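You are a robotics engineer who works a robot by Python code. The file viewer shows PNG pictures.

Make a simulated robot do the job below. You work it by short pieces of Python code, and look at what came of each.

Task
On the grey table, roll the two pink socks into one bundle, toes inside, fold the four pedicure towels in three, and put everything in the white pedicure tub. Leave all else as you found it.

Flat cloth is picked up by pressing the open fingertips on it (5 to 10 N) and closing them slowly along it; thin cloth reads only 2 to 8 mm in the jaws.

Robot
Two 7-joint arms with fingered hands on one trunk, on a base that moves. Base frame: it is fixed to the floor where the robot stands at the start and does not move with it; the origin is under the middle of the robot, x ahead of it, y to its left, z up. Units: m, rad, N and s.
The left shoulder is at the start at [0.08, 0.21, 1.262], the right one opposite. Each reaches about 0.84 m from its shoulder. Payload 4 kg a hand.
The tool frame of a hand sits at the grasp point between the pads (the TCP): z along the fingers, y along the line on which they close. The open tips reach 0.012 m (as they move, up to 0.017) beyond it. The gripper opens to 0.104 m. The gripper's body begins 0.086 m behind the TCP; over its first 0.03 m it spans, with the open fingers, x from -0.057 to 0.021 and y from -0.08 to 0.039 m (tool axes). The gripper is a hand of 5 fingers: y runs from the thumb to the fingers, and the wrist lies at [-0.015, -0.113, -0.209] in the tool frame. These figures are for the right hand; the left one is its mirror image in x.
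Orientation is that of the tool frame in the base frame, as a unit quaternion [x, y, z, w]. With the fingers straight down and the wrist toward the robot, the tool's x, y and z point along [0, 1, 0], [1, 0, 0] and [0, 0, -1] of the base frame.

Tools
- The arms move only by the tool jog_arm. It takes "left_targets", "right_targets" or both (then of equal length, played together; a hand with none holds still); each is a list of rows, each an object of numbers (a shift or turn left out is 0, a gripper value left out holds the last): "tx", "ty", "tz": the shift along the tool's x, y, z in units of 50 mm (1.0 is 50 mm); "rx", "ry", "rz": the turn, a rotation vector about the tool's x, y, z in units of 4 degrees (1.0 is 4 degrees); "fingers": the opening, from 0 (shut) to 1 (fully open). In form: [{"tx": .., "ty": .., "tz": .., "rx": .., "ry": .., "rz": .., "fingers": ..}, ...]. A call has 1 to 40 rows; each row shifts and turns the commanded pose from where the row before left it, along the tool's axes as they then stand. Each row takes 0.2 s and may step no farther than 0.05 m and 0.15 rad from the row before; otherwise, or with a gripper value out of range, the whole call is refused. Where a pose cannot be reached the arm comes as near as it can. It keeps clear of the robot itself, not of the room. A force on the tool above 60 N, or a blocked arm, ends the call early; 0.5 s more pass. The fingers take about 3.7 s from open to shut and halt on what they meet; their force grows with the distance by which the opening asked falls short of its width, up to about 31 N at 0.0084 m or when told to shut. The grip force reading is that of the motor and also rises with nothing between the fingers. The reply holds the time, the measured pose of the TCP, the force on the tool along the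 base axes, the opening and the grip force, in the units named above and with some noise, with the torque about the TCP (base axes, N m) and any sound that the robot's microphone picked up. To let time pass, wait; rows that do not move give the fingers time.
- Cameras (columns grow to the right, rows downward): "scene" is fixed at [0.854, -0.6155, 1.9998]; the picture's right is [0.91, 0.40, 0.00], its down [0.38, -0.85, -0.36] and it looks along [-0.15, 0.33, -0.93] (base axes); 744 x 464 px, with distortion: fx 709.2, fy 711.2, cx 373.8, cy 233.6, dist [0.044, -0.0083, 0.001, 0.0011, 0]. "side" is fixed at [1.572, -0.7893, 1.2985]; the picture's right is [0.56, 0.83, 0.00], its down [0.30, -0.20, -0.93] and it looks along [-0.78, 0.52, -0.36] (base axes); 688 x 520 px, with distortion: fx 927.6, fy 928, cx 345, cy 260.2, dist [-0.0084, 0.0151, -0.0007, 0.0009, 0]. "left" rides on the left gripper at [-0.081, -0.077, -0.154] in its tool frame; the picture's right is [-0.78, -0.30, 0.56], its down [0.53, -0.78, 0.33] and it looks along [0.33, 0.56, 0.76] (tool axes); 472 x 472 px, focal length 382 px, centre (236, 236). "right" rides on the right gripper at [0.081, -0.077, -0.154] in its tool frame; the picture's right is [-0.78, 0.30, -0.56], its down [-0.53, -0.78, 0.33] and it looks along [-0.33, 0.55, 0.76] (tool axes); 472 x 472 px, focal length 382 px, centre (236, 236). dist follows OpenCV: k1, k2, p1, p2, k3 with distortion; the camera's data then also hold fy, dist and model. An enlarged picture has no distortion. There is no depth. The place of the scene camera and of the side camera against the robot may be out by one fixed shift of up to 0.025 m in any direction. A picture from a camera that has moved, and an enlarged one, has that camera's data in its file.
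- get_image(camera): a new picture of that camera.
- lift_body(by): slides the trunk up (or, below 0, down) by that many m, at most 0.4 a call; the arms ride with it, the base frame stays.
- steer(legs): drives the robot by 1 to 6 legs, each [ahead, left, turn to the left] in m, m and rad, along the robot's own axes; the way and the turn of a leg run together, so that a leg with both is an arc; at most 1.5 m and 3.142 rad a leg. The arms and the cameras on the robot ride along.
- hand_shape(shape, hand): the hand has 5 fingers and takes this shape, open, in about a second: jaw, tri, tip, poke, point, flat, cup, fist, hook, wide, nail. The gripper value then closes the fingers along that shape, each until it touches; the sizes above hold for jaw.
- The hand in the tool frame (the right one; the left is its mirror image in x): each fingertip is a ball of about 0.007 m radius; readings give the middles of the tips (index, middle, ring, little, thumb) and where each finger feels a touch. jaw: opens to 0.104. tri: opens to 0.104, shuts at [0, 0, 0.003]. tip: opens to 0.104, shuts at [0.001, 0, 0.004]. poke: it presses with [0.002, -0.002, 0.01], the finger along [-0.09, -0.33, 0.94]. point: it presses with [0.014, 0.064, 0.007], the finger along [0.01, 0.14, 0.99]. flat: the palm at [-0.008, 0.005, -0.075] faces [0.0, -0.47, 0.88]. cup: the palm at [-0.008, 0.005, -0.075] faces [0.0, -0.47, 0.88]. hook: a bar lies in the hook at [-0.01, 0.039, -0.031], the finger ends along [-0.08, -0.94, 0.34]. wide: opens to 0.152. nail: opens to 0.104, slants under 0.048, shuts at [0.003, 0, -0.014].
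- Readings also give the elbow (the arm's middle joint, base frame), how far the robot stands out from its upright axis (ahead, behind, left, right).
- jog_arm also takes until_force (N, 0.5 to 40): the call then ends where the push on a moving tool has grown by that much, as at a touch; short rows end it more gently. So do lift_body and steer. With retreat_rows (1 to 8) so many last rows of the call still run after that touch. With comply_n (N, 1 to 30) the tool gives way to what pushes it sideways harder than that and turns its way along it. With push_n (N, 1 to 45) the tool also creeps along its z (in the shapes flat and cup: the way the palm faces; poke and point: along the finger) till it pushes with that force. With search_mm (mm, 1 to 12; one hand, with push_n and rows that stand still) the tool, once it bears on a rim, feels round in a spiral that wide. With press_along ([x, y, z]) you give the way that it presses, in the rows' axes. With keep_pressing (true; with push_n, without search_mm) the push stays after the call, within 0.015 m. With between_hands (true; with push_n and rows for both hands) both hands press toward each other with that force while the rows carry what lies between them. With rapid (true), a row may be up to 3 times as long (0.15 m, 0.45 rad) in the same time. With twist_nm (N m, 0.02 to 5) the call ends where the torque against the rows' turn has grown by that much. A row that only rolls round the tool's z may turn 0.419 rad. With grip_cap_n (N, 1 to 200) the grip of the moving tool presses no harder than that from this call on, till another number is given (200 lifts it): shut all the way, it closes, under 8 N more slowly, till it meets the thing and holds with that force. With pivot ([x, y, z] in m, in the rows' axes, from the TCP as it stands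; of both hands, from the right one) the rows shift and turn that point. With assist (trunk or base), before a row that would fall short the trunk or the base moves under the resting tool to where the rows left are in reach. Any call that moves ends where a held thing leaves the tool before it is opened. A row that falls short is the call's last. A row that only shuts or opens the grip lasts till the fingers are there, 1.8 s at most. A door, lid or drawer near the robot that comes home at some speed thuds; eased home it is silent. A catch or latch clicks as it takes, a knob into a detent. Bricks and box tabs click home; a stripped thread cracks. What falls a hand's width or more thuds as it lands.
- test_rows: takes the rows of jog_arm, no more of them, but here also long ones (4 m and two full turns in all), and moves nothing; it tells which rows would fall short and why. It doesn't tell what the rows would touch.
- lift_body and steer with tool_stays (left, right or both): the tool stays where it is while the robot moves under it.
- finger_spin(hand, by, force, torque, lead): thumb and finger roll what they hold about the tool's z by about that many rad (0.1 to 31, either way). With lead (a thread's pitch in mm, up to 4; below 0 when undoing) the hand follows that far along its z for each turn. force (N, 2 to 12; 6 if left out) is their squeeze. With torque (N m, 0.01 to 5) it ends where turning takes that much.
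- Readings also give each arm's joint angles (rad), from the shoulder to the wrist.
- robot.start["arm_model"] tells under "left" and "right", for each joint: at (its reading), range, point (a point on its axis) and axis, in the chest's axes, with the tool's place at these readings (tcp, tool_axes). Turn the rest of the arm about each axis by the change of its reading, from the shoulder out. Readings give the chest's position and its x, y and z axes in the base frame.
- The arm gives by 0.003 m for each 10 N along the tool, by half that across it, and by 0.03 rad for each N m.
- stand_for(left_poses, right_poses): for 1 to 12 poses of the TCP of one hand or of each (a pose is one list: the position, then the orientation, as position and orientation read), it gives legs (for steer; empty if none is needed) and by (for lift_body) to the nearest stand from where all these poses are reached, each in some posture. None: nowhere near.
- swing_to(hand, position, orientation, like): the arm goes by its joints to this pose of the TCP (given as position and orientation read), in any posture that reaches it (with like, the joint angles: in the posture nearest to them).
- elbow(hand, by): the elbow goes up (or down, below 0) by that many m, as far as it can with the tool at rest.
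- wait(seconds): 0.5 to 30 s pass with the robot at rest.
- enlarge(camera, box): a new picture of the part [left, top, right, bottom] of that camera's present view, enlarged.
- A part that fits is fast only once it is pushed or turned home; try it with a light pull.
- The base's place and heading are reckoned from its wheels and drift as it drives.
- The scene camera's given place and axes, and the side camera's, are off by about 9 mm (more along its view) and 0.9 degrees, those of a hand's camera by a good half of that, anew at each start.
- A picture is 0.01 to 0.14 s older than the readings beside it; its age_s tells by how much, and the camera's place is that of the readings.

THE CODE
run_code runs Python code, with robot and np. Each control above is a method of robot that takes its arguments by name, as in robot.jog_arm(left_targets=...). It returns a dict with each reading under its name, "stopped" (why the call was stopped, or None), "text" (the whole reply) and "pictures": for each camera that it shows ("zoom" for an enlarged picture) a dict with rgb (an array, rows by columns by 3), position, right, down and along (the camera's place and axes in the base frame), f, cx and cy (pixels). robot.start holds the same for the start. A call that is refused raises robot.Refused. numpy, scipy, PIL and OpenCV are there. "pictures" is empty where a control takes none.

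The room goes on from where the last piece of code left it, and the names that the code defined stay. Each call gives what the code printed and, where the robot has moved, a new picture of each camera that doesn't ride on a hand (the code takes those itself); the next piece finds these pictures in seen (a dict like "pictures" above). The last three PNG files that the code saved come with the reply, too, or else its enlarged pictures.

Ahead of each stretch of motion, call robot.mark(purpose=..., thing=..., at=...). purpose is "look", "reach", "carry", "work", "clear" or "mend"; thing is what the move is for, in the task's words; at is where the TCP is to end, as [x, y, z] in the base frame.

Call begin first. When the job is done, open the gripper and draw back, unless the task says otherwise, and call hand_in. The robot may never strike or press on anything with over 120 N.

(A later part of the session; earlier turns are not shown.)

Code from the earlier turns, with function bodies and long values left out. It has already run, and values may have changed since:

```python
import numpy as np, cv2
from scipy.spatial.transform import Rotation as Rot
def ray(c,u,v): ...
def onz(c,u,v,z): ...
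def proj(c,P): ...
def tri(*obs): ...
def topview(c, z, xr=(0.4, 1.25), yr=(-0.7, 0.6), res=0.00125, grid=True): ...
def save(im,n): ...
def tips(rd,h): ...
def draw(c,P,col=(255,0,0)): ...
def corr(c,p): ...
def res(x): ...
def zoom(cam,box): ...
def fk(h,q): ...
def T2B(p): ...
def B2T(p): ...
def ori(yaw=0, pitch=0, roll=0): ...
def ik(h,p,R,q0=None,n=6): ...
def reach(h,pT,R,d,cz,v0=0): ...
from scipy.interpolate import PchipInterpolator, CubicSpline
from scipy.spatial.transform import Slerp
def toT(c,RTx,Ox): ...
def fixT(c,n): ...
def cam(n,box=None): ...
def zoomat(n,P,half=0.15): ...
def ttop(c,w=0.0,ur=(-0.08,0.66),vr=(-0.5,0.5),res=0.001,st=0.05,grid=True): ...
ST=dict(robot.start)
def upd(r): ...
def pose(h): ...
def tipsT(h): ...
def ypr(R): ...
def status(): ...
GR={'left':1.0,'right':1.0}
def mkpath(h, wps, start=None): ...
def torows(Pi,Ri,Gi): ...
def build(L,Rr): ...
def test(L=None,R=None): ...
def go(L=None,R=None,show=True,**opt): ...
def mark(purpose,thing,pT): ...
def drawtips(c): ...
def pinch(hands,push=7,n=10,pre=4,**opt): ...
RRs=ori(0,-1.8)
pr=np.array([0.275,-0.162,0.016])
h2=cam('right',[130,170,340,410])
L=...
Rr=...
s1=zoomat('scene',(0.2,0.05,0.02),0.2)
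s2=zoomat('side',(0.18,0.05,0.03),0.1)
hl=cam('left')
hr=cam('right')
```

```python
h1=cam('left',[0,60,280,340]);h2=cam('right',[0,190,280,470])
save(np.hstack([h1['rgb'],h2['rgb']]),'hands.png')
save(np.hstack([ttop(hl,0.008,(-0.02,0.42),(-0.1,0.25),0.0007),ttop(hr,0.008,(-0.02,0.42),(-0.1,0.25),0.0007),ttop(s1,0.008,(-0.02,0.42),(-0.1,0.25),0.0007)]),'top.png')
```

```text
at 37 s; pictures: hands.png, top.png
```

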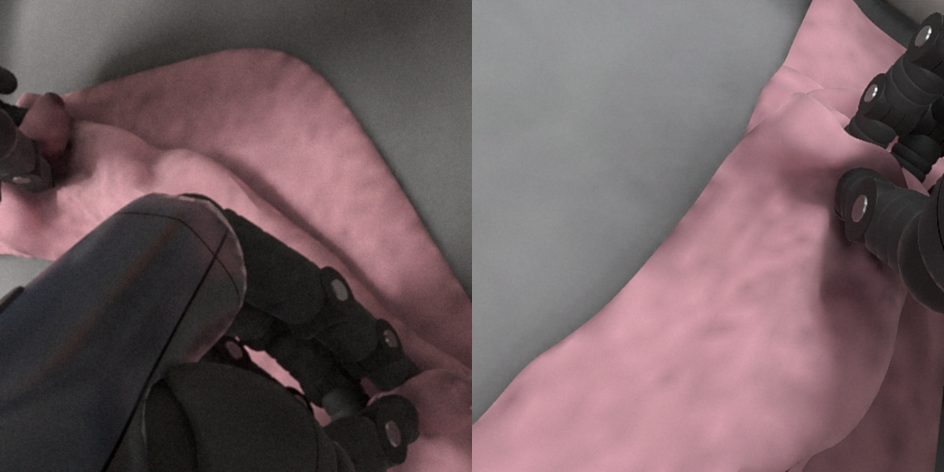

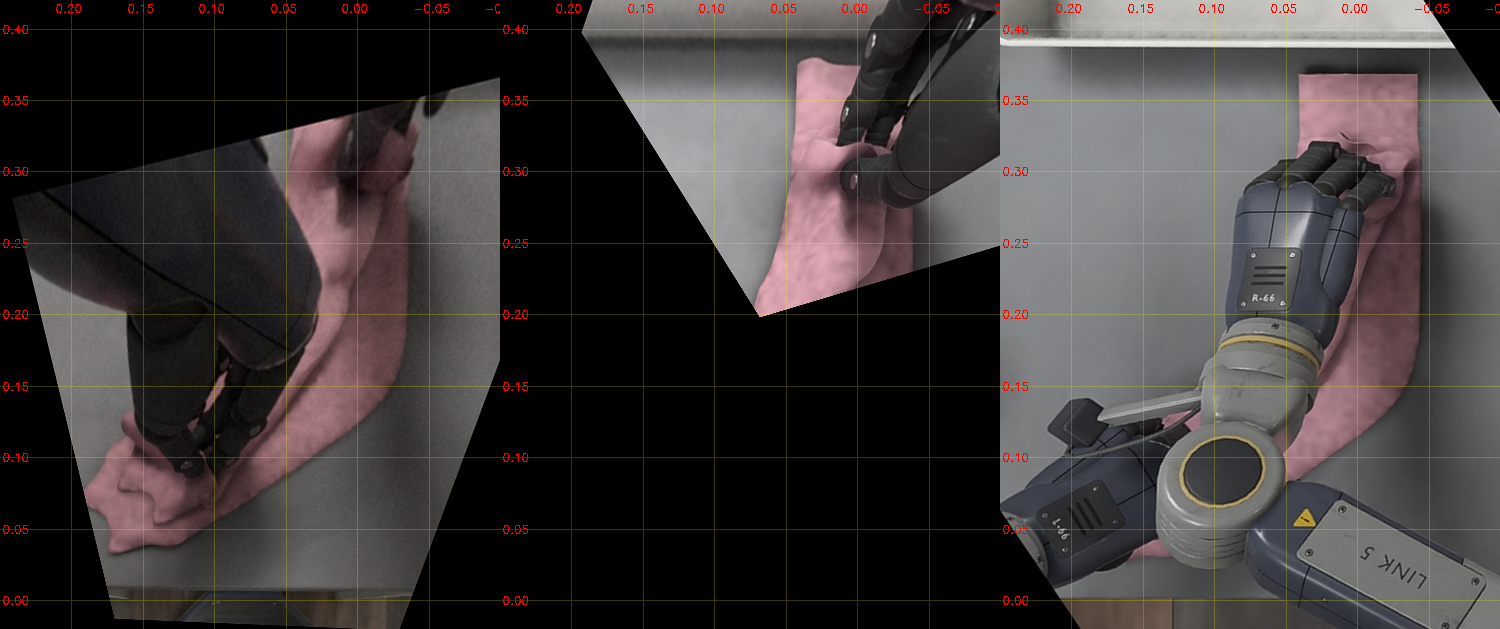

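```python
mark('mend','pink sock',(0.25,-0.095,0.09))
dl=np.array([0.086,0.110,0]);dr=np.array([0.287,0.009,0])
def both(s,w): 
    o=np.array([-0.042*s,-0.105*s,w]); return dl+o,dr+o
L=[];Rr=[]
for s,w,n,pl_,pr_ in [(0.1,0.085,4,20,-25),(0.65,0.118,4,20,-25),(1.05,0.10,4,20,-25),(1.0,0.08,3,20,-25)]:
    a_,b_=both(s,w); L.append((a_,ori(-59,pl_),None,n)); Rr.append((b_,ori(0,pr_),None,n))
r=go(L,Rr)
s1=zoomat('scene',(0.2,0.0,0.02),0.2); s2=zoomat('side',(0.16,-0.02,0.05),0.12); save(s1['rgb'],'z1.png');save(s2['rgb'],'z2.png')
hl=cam('left');hr=cam('right')
save(np.hstack([hl['rgb'],hr['rgb']]),'hands.png')
```

```text
["left joints allow a turn about the tool's z of: [0.698, -0.873]", "right joints allow a turn about the tool's z of: [0.524, -4.887]"]
t 40.2 stopped None
left p [0.0441 0.0048 0.0801] ypr [-58.7  19.7   0.1] F [-0.5 -0.9  1.2] w 0.001 gf 15.7 tipw [0.0713 0.0748 0.0789 0.09   0.0803] q [-0.59 -0.02 -0.19  2.12  0.07 -1.81 -0.22]
right p [ 0.2453 -0.0961  0.0796] ypr [ -0.3 -25.    0.1] F [-1.7 -0.4 -1.1] w 0.0099 gf 15.7 tipw [0.0811 0.0828 0.0825 0.0943 0.0783] q [ 1.24  0.52 -2.22  1.95 -0.6  -1.15  1.28]
at 40 s; pictures: scene, side, z1.png, z2.png, hands.png
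```

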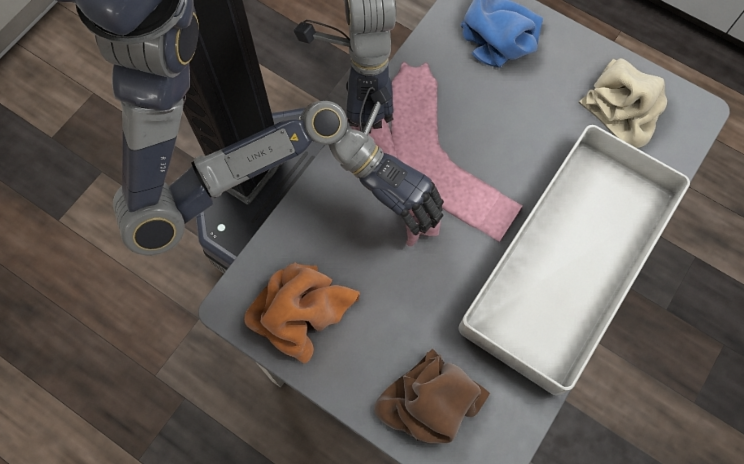

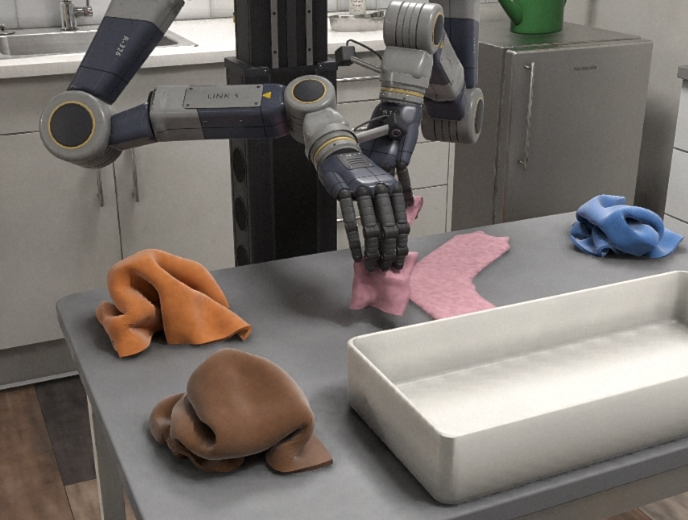

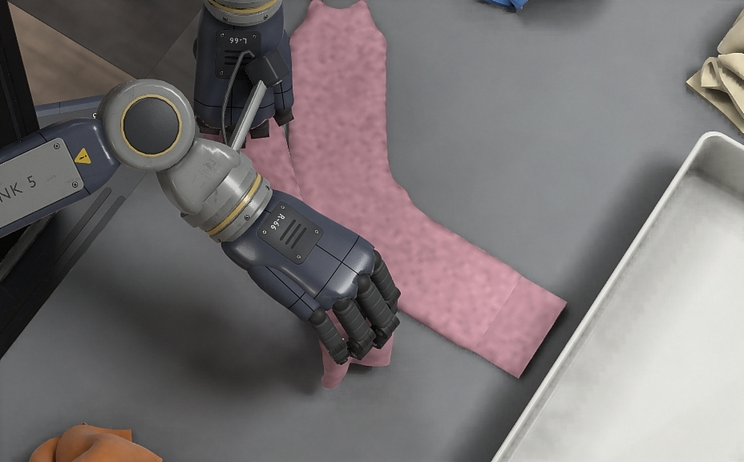

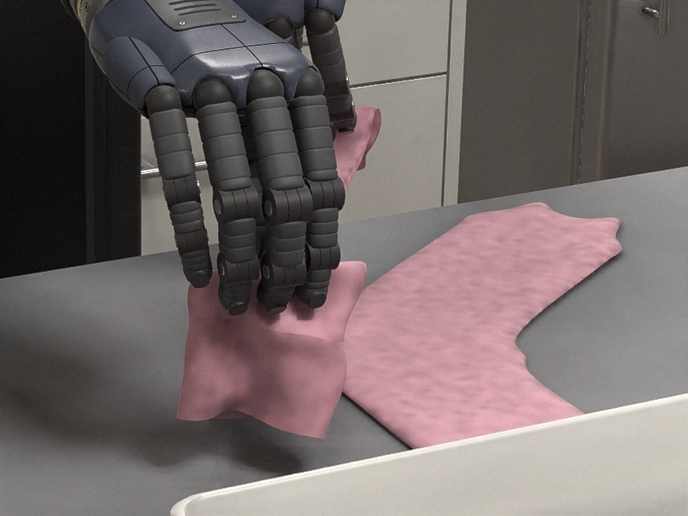

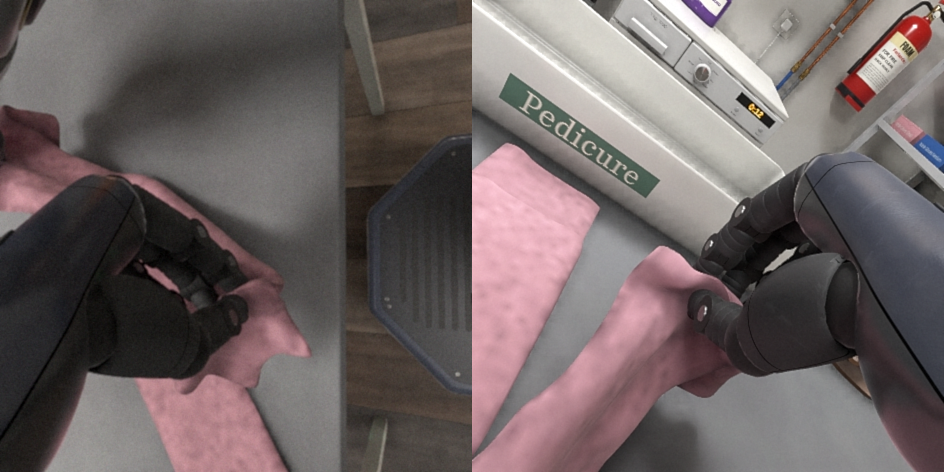

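```python
mark('carry','pink sock',(0.287,0.009,0.026))
L=[];Rr=[]
for s,w,n,pl_,pr_,du in [(0.92,0.062,3,20,-25,0.004),(0.6,0.054,4,20,-25,0.01),(0.25,0.043,4,20,-25,0.012),(0.0,0.032,4,16,-20,0.004)]:
    a_,b_=both(s,w); L.append((a_+[du,0,0],ori(-59,pl_),None,n)); Rr.append((b_+[du,0,0],ori(0,pr_),None,n))
r=go(L,Rr)
s1=zoomat('scene',(0.2,0.0,0.02),0.2); s2=zoomat('side',(0.16,0.02,0.03),0.1); save(s1['rgb'],'z1.png');save(s2['rgb'],'z2.png')
hl=cam('left');hr=cam('right')
save(np.hstack([hl['rgb'],hr['rgb']]),'hands.png')
```

```text
["left joints allow a turn about the tool's z of: [0.524, -1.745]", "right joints allow a turn about the tool's z of: [2.269, -1.396]"]
t 44.0 stopped None
left p [0.0901 0.1102 0.032 ] ypr [-58.9  16.1   0.2] F [-0.9 -1.9  1.3] w 0.001 gf 16.2 tipw [0.0238 0.0271 0.031  0.0425 0.0321] q [-0.33 -0.2   0.11  2.08  0.28 -1.61 -0.76]
right p [0.2909 0.0089 0.0322] ypr [  0.2 -19.9  -0.1] F [-1.1 -1.2 -0.6] w 0.0092 gf 16.0 tipw [0.0325 0.0334 0.0344 0.0467 0.0311] q [ 0.3   0.34 -1.32  1.53 -0.58 -1.14  1.21]
at 44 s; pictures: scene, side, z1.png, z2.png, hands.png
```

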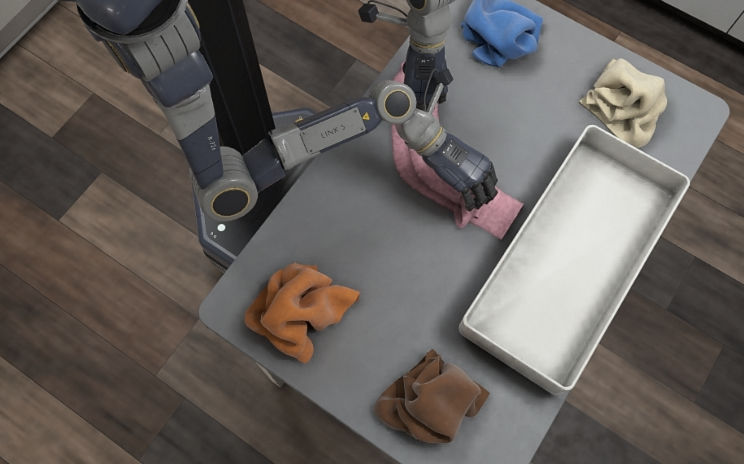

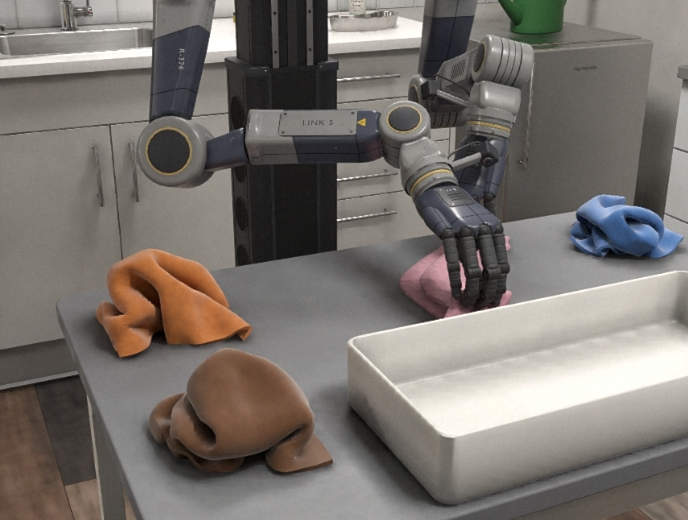

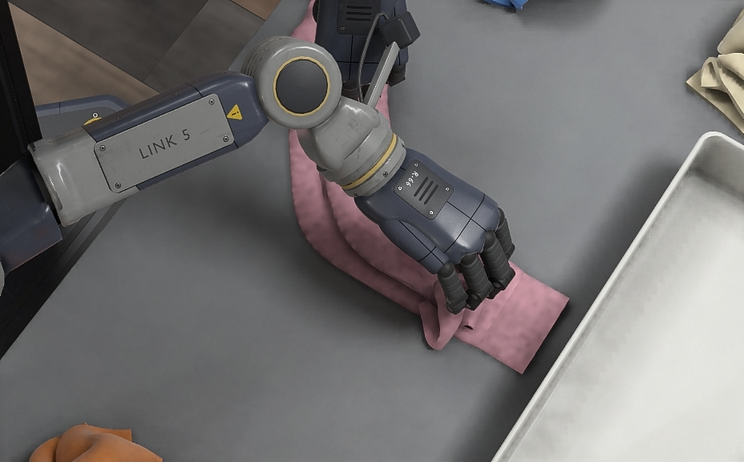

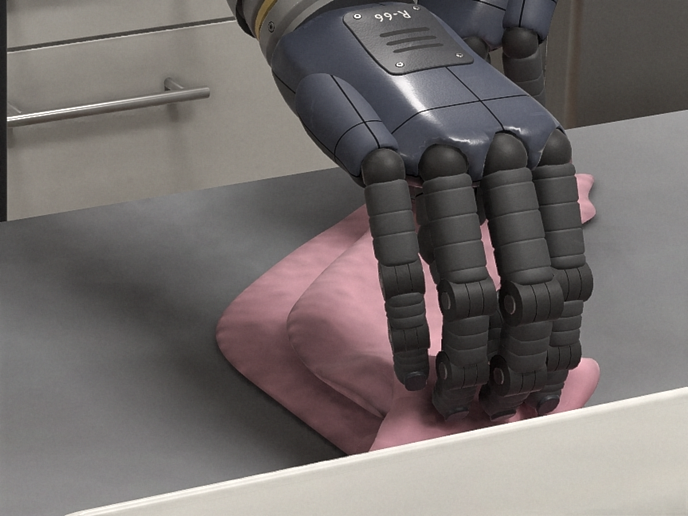

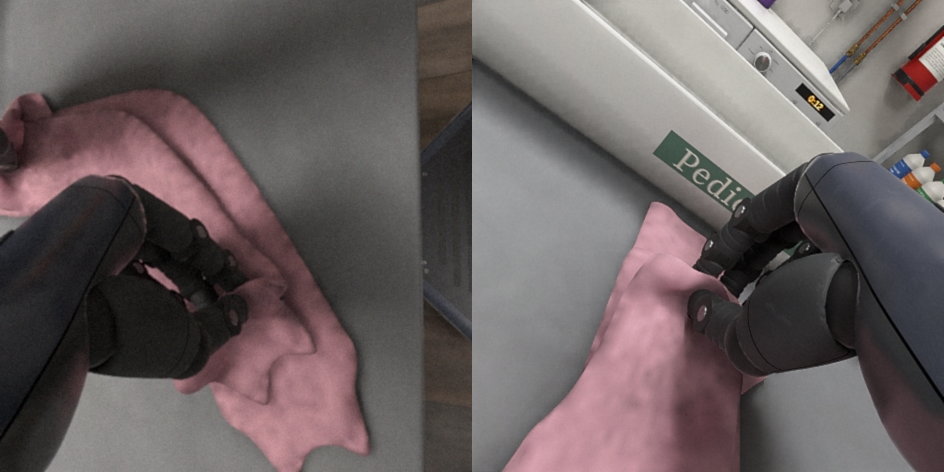

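```python
mark('carry','pink sock',(0.275,0.006,0.02))
L=[((0.076,0.118,0.026),ori(-59,4),None,4),((0.074,0.119,0.0195),ori(-59,-1.5),None,3)]
Rr=[((0.278,0.007,0.028),ori(0,-6),None,4),((0.276,0.006,0.021),ori(0,-1.5),None,3)]
r=go(L,Rr,until_force=6)
hl=cam('left');hr=cam('right')
save(np.hstack([hl['rgb'],hr['rgb']]),'hands.png')
```

```text
["left joints allow a turn about the tool's z of: [0.873, -0.873]", "right joints allow a turn about the tool's z of: [2.269, -3.142]"]
t 46.6 stopped None
left p [0.0739 0.1186 0.0202] ypr [-59.   -1.6  -0.3] F [ 0.2 -0.7  2.8] w 0.001 gf 16.0 tipw [0.0154 0.0172 0.0198 0.0324 0.0203] q [-0.2  -0.47  0.25  2.1   0.71 -1.31 -1.1 ]
right p [0.2764 0.0059 0.0206] ypr [-0.  -1.6  0.1] F [-1.9 -0.1  2.4] w 0.0054 gf 15.6 tipw [0.0168 0.0179 0.0187 0.0333 0.02  ] q [ 0.19  0.47 -1.16  1.51 -0.14 -1.32  1.02]
at 47 s; pictures: scene, side, hands.png
```

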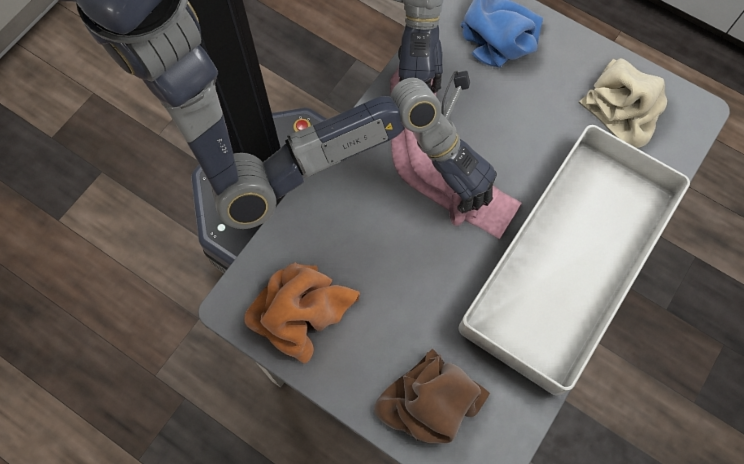

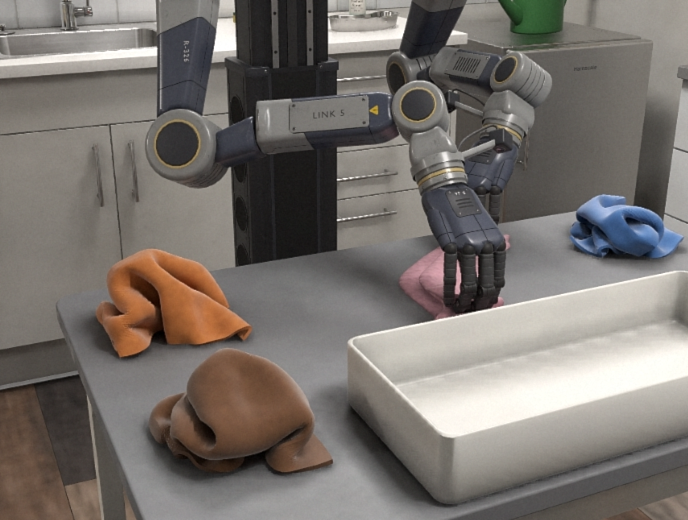

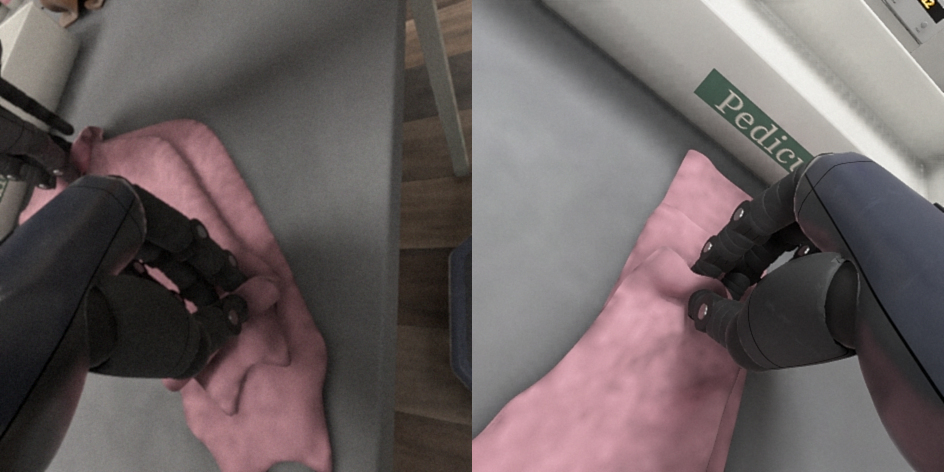

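```python
mark('clear','pink sock',(0.2,-0.22,0.16))
yl=np.array([np.cos(np.radians(-59)),np.sin(np.radians(-59)),0])
pl=pose('left')[0]; pl[2]=0.0195; pr=pose('right')[0]; pr[2]=0.0205
L=[(pl-yl*0.024,None,0.46,9),(pl-yl*0.026+[0,0,0.03],None,0.5,3),(pl-yl*0.05+[0,0,0.05],ori(-59,-1.5),0.5,7)]
Rr=[(pr+[0.025,0,0],None,0.5,9),(pr+[0.024,-0.005,0.04],None,0.5,3),((0.2,-0.22,0.16),ori(0,-1.5),0.5,7)]
r=go(L,Rr)
s1=zoomat('scene',(0.2,0.08,0.02),0.2); s2=zoomat('side',(0.16,0.08,0.02),0.1); save(s2['rgb'],'z2.png')
hl=cam('left');hr=cam('right')
save(np.hstack([hl['rgb'],hr['rgb']]),'hands.png')
save(np.hstack([ttop(hl,0.008,(-0.02,0.42),(-0.1,0.25),0.0007),ttop(s1,0.008,(-0.02,0.42),(-0.1,0.25),0.0007)]),'top.png')
```

```text
big step right_targets 1.1492915524268608 0.0062614887789756045
Traceback (most recent call last):
  File "code23", line 7, in <module>
    r=go(L,Rr)
  File "code8", line 86, in go
    r=upd(robot.jog_arm(**kw,**opt)); GR.update(ends)
          ~~~~~~~~~~~~~^^^^^^^^^^^^
Refused: row 18 steps farther than a row can; nothing moved
at 47 s; pictures: scene, side
```

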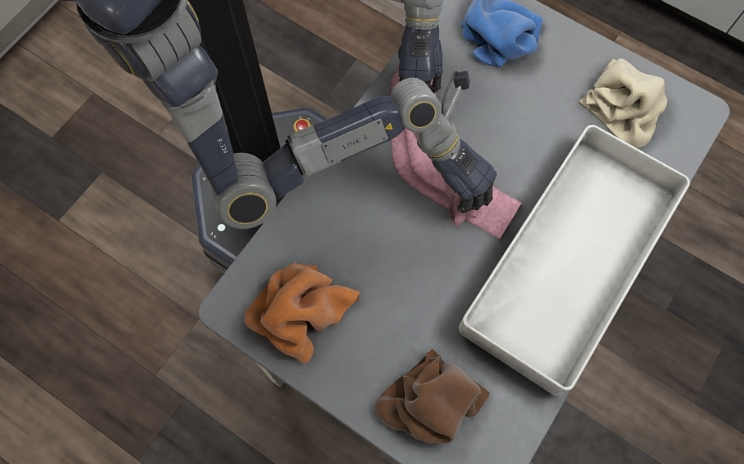

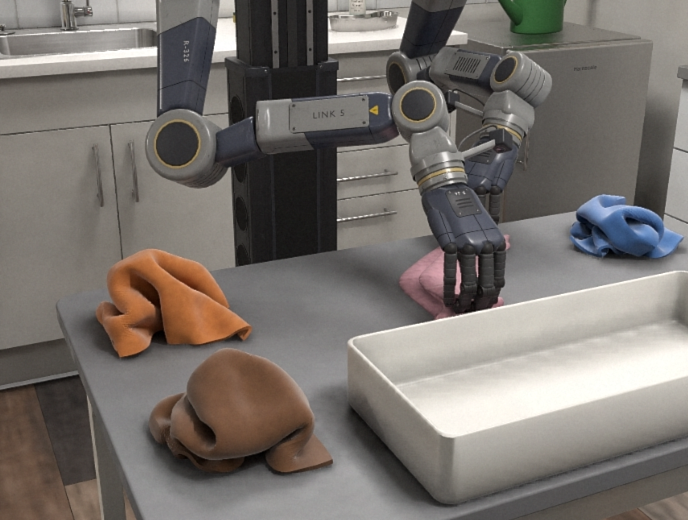

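```python
from scipy.interpolate import CubicHermiteSpline
def mkpath(h,wps,start=None,ease=(0.3,0.3)):
    p0,Rr=start if start is not None else pose(h)
    P=[p0];Rs=[Rr];G=[GR[h]];t=[0]
    for p,R,g,n in wps:
        P.append(P[-1] if p is None else np.array(p,float));Rs.append(Rs[-1] if R is None else R);G.append(G[-1] if g is None else g);t.append(t[-1]+n)
    ts=np.arange(0,t[-1]+1); P=np.array(P)
    D=PchipInterpolator(t,P).derivative()(t)
    D[0]=(P[1]-P[0])/(t[1]-t[0])*0.6; D[-1]=(P[-1]-P[-2])/(t[-1]-t[-2])*0.5
    Pi=CubicHermiteSpline(t,P,D)(ts)
    Ri=Slerp(t,Rot.concatenate(Rs))(ts); Gi=np.interp(ts,t,G)
    return Pi,Ri,Gi
def build(L,Rr):
    paths={h:mkpath(h,w) for h,w in(('left',L),('right',Rr)) if w}
    n=max(len(p[0]) for p in paths.values())
    for h,(Pi,Ri,Gi) in list(paths.items()):
        k=n-len(Pi)
        if k: paths[h]=(np.vstack([Pi]+[Pi[-1:]]*k),Rot.concatenate([Ri]+[Ri[-1]]*k),np.r_[Gi,[Gi[-1]]*k])
    cost=np.ones(n-1)
    for Pi,Ri,Gi in paths.values():
        cost=np.maximum(cost,np.linalg.norm(np.diff(Pi,axis=0),axis=1)/0.047)
        cost=np.maximum(cost,(Ri[:-1].inv()*Ri[1:]).magnitude()/0.142)
    if cost.max()>1:
        c=np.r_[0,np.cumsum(cost)]; m=int(np.ceil(c[-1])); s=np.interp(np.linspace(0,c[-1],m+1),c,np.arange(n))
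        for h,(Pi,Ri,Gi) in list(paths.items()):
            paths[h]=(np.stack([np.interp(s,np.arange(n),Pi[:,j]) for j in range(3)],1),Slerp(np.arange(n),Ri)(s),np.interp(s,np.arange(n),Gi))
    kw={h+'_targets':torows(*p) for h,p in paths.items()}
    return kw,{h:float(p[2][-1]) for h,p in paths.items()}
Rr=[(pr+[0.025,0,0],None,0.5,9),(pr+[0.024,-0.005,0.04],None,0.5,3),((0.19,-0.25,0.16),ori(0,-1.5),0.5,9)]
r=go(L,Rr)
s1=zoomat('scene',(0.2,0.08,0.02),0.2); s2=zoomat('side',(0.16,0.08,0.02),0.1); save(s2['rgb'],'z2.png')
hl=cam('left');hr=cam('right')
save(np.hstack([hl['rgb'],hr['rgb']]),'hands.png')
save(np.hstack([ttop(hl,0.008,(-0.02,0.42),(-0.1,0.25),0.0007),ttop(s1,0.008,(-0.02,0.42),(-0.1,0.25),0.0007)]),'top.png')
```

```text
["left joints allow a turn about the tool's z of: [0.698, -0.873]", "right joints allow a turn about the tool's z of: [0.873, -4.014]"]
t 51.6 stopped None
left p [0.0479 0.1604 0.0685] ypr [-59.   -1.7   0.2] F [ 1.1 -1.9  0.8] w 0.0517 gf 0.1 tipw [0.0654 0.0655 0.0694 0.0817 0.0642] q [-0.15 -0.52  0.45  2.26  0.85 -1.52 -1.18]
right p [ 0.1895 -0.2497  0.16  ] ypr [-0.  -1.6 -0.1] F [-0.8 -0.5  0.2] w 0.05 gf 0.0 tipw [0.1566 0.157  0.1602 0.1728 0.1562] q [ 1.27  0.1  -1.07  2.29  0.19 -1.66 -0.08]
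at 52 s; pictures: scene, side, z2.png, hands.png, top.png
```

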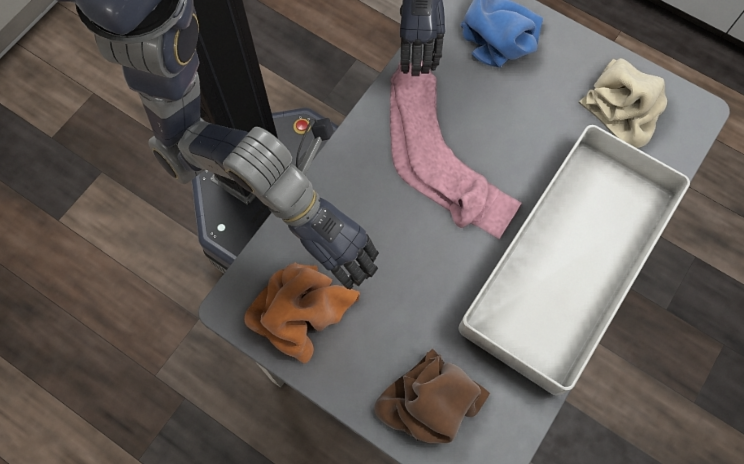

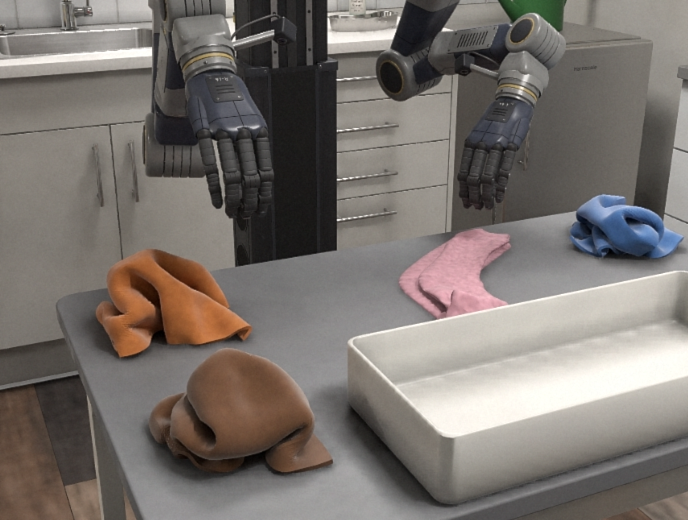

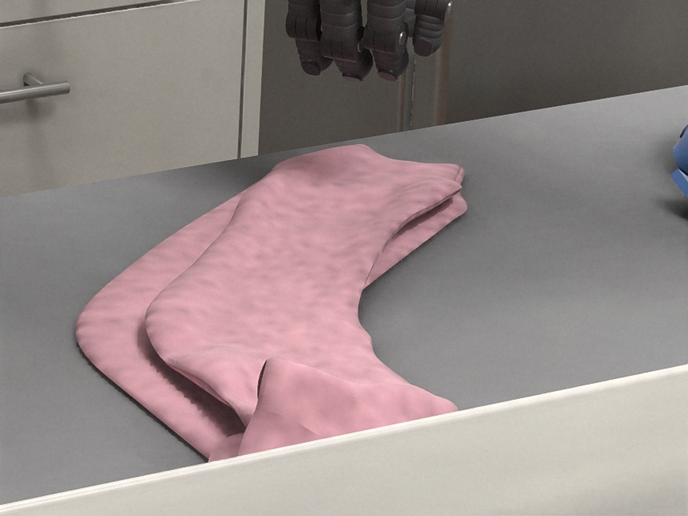

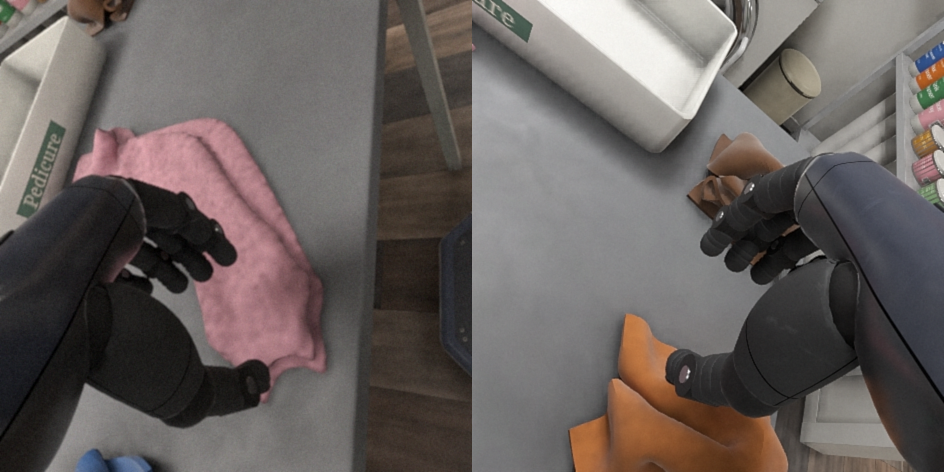

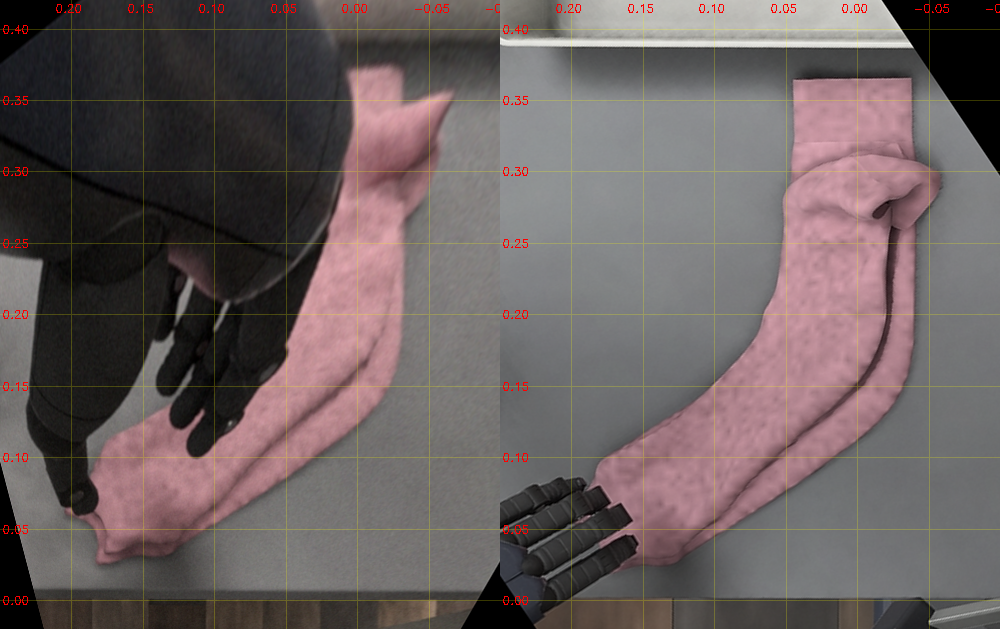

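```python
s1=zoomat('scene',(0.29,0.0,0.02),0.07); s2=zoomat('side',(0.28,0.0,0.03),0.06); h1=cam('left',[50,100,190,240])
save(s1['rgb'],'z1.png');save(s2['rgb'],'z2.png');save(h1['rgb'],'hands.png')
```

```text
at 52 s; pictures: z1.png, z2.png, hands.png
```

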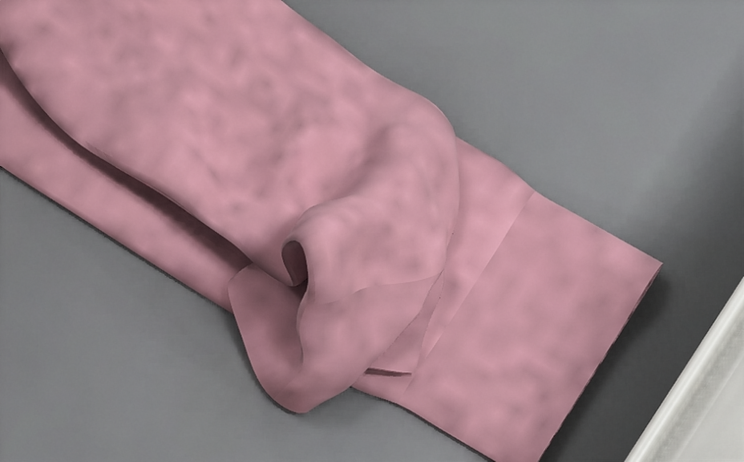

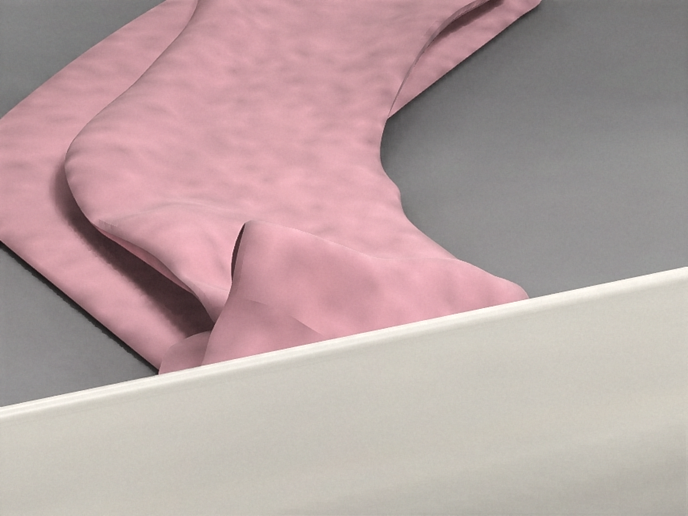

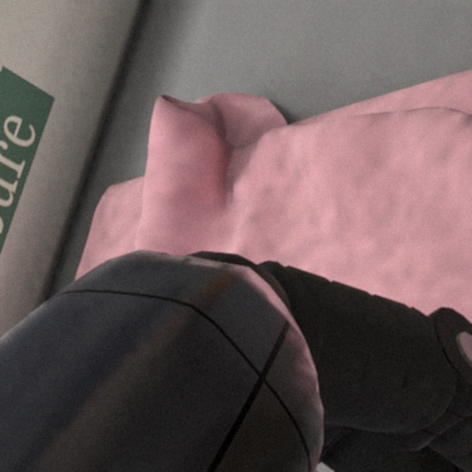

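```python
print('ridge top',tri((s1,295,238),(s2,247,222),(h1,160,97)))
print('corner',tri((s1,232,288),(h1,283,118)),tri((s1,232,288),(s2,163,350)))
print('fold',tri((s1,302,412),(h1,225,94)))
for p in [(302,412),(232,288),(250,265),(350,385),(410,373),(365,372),(440,275),(455,140),(315,295)]: print(p,onz(s1,*p,0.008),onz(s1,*p,0.025))
hr=cam('right',[0,0,236,236]); save(hr['rgb'],'hands.png')
g=cv2.createCLAHE(4.0,(4,4)).apply(cv2.cvtColor(s1['rgb'],cv2.COLOR_RGB2GRAY)); save(cv2.resize(g[80:440,180:560],None,fx=2.4,fy=2.4,interpolation=cv2.INTER_CUBIC),'z1.png')
```

```text
ridge top (array([ 0.2757, -0.0236,  0.0439]), [0.0029, 0.0018, 0.0042])
corner (array([ 0.2635, -0.0335,  0.0106]), [0.0021, 0.0021]) (array([ 0.2612, -0.0353,  0.0067]), [0.0016, 0.0016])
fold (array([ 0.302 , -0.0546,  0.0098]), [0.0031, 0.0031])
(302, 412) [ 0.3    -0.0565  0.008 ] [ 0.3016 -0.0633  0.025 ]
(232, 288) [ 0.2619 -0.0342  0.008 ] [ 0.264  -0.0413  0.025 ]
(250, 265) [ 0.2624 -0.0248  0.008 ] [ 0.2646 -0.032   0.025 ]
(350, 385) [ 0.3074 -0.0411  0.008 ] [ 0.3089 -0.0481  0.025 ]
(410, 373) [ 0.3202 -0.0279  0.008 ] [ 0.3215 -0.035   0.025 ]
(365, 372) [ 0.3089 -0.0351  0.008 ] [ 0.3104 -0.0422  0.025 ]
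(440, 275) [0.3115 0.0044 0.008 ] [ 0.3129 -0.0032  0.025 ]
(455, 140) [0.2926 0.0453 0.008 ] [0.2943 0.0371 0.025 ]
(315, 295) [ 0.2837 -0.0222  0.008 ] [ 0.2855 -0.0294  0.025 ]
at 52 s; pictures: hands.png, z1.png
```

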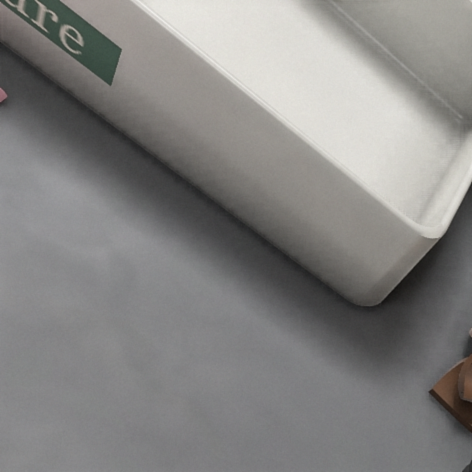

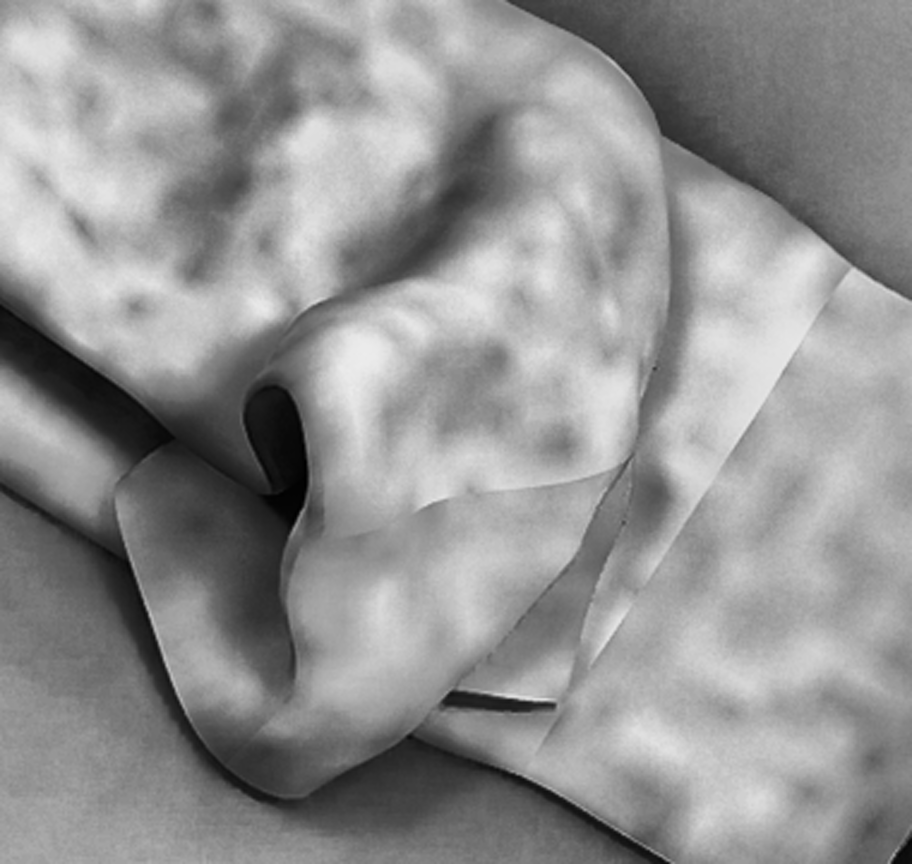

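```python
mark('mend','pink sock',(0.292,-0.045,0.018))
Rc=ori(10,-2)
r=go(None,[((0.275,-0.09,0.10),Rc,0.45,6),((0.292,-0.046,0.05),Rc,0.45,4),((0.292,-0.045,0.0175),Rc,0.45,4),(None,None,0.0,9),(None,None,0.0,2)],grip_cap_n=12)
hr=cam('right',[100,150,380,430]); s1=zoomat('scene',(0.29,0.0,0.02),0.09); save(hr['rgb'],'hands.png'); save(s1['rgb'],'z1.png')
```

```text
['left_mean force: [0.68, -2.42, 0.78]', 'right_mean force: [-0.02, -1.81, 0.95]', "right joints allow a turn about the tool's z of: [2.618, -3.316]"]
t 58.7 stopped None
left p [0.048  0.1606 0.0685] ypr [-59.   -1.7   0.2] F [ 1.2 -2.2  0.8] w 0.0517 gf 0.0 tipw [0.0654 0.0655 0.0694 0.0817 0.0642] q [-0.15 -0.52  0.45  2.26  0.86 -1.52 -1.18]
right p [ 0.2919 -0.0452  0.0182] ypr [ 9.9 -2.1  0.2] F [ 0.3 -1.8  1. ] w 0.0088 gf 11.9 tipw [0.0154 0.0152 0.0186 0.0304 0.0171] q [ 0.49  0.39 -1.21  1.58 -0.02 -1.14  0.63]
at 59 s; pictures: scene, side, hands.png, z1.png
```

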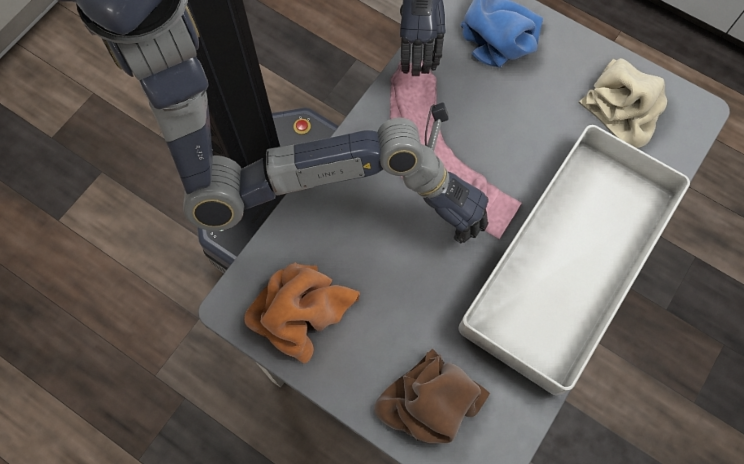

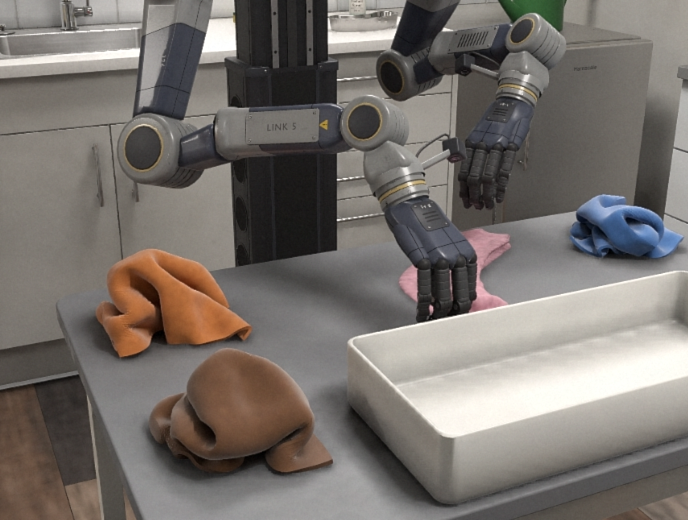

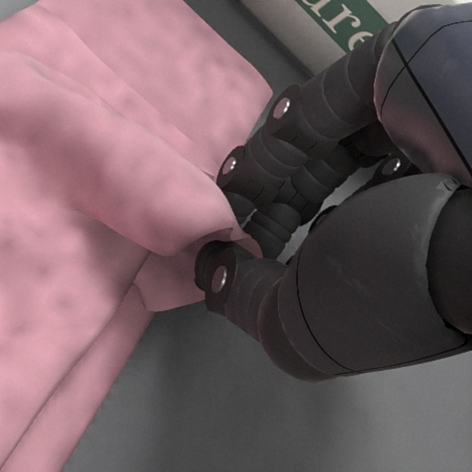

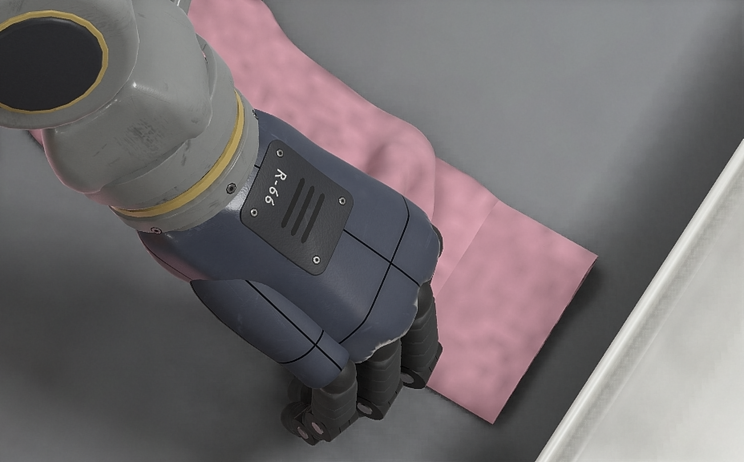

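```python
mark('mend','pink sock',(0.335,-0.035,0.06))
r=go(None,[((0.298,-0.045,0.06),ori(10,-15),None,5),((0.325,-0.038,0.065),ori(5,-35),None,5)])
hr=cam('right'); s1=zoomat('scene',(0.29,0.0,0.02),0.11); s2=zoomat('side',(0.29,0.0,0.04),0.08); save(hr['rgb'],'hands.png'); save(s1['rgb'],'z1.png');save(s2['rgb'],'z2.png')
```

```text
["right joints allow a turn about the tool's z of: [4.887, 0.0]"]
t 61.2 stopped None
left p [0.048  0.1608 0.0685] ypr [-59.   -1.7   0.2] F [ 1.4 -2.   1.1] w 0.0517 gf 0.1 tipw [0.0654 0.0655 0.0694 0.0817 0.0642] q [-0.15 -0.52  0.45  2.26  0.85 -1.52 -1.18]
right p [ 0.3251 -0.0376  0.0651] ypr [  5.4 -34.8  -0.2] F [-3.8 -0.9 -1.6] w 0.0088 gf 11.7 tipw [0.0681 0.0688 0.0692 0.0805 0.0623] q [ 0.73 -0.01 -1.28  1.6  -0.91 -0.56  0.96]
at 61 s; pictures: scene, side, hands.png, z1.png, z2.png
```

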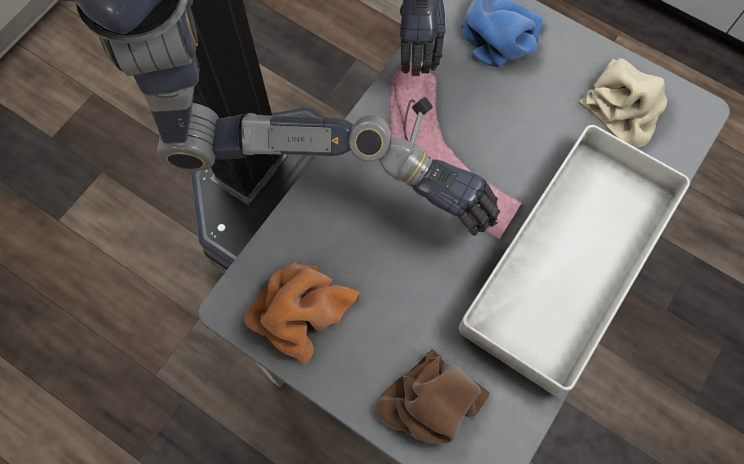

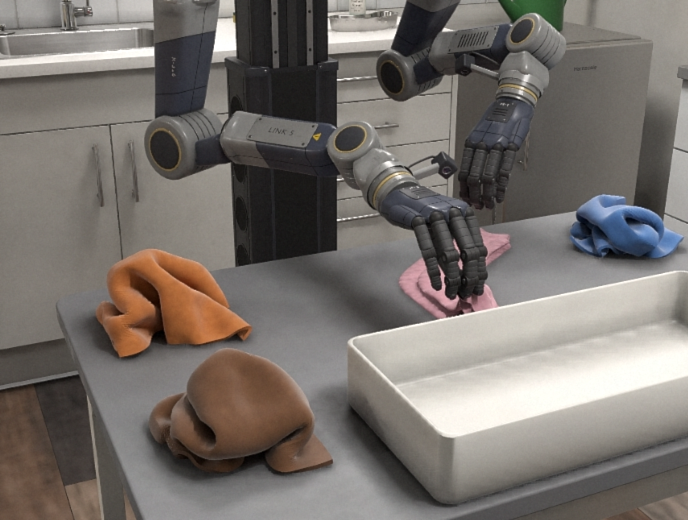

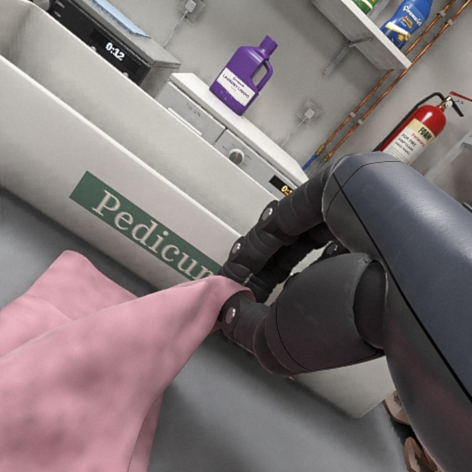

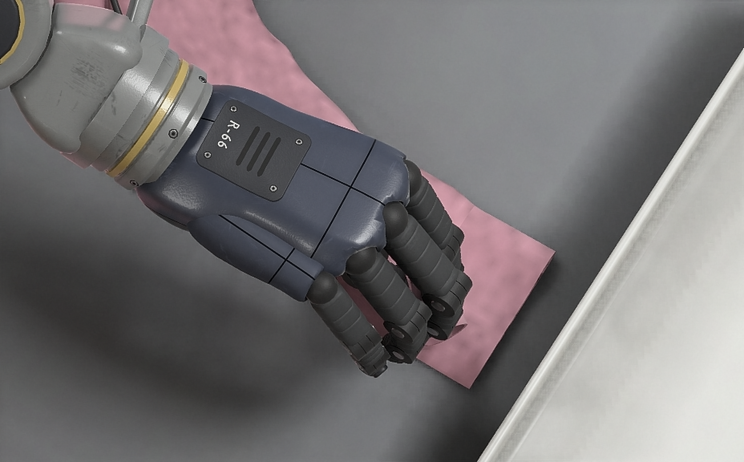

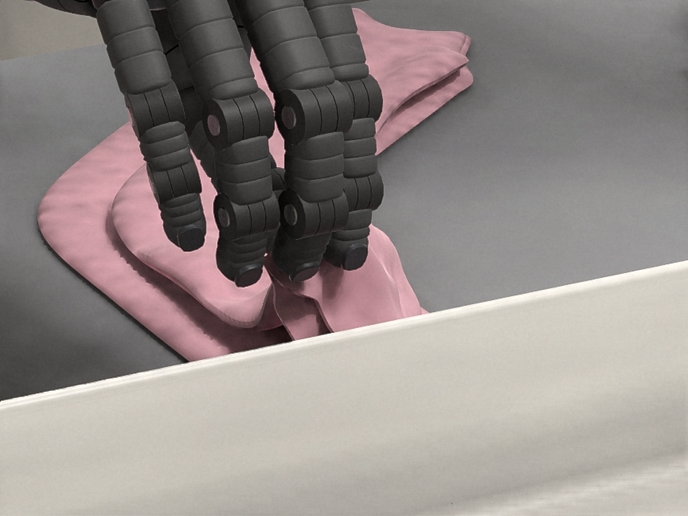

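```python
mark('mend','pink sock',(0.348,-0.033,0.026))
r=go(None,[((0.318,-0.01,0.092),ori(5,-30),None,4),((0.322,0.028,0.088),ori(0,-28),None,4),((0.336,0.018,0.062),ori(0,-28),None,4),((0.345,-0.015,0.04),ori(0,-28),None,4),((0.348,-0.033,0.027),ori(0,-28),None,3)])
hr=cam('right'); s1=zoomat('scene',(0.29,0.0,0.02),0.11); s2=zoomat('side',(0.29,0.0,0.04),0.08); save(hr['rgb'],'hands.png'); save(s1['rgb'],'z1.png');save(s2['rgb'],'z2.png')
```

```text
["right joints allow a turn about the tool's z of: [2.269, -1.745]"]
t 66.0 stopped None
left p [0.0481 0.1606 0.0685] ypr [-59.   -1.7   0.2] F [ 1.4 -2.1  1.2] w 0.0517 gf 0.0 tipw [0.0654 0.0655 0.0694 0.0817 0.0642] q [-0.15 -0.52  0.45  2.26  0.85 -1.52 -1.18]
right p [ 0.3483 -0.033   0.0275] ypr [ -0.2 -28.    0.1] F [-0.9  0.1 -1.5] w 0.0088 gf 12.2 tipw [0.0297 0.0298 0.0308 0.0425 0.025 ] q [ 0.42  0.3  -1.26  1.42 -0.75 -0.87  1.25]
at 66 s; pictures: scene, side, hands.png, z1.png, z2.png
```

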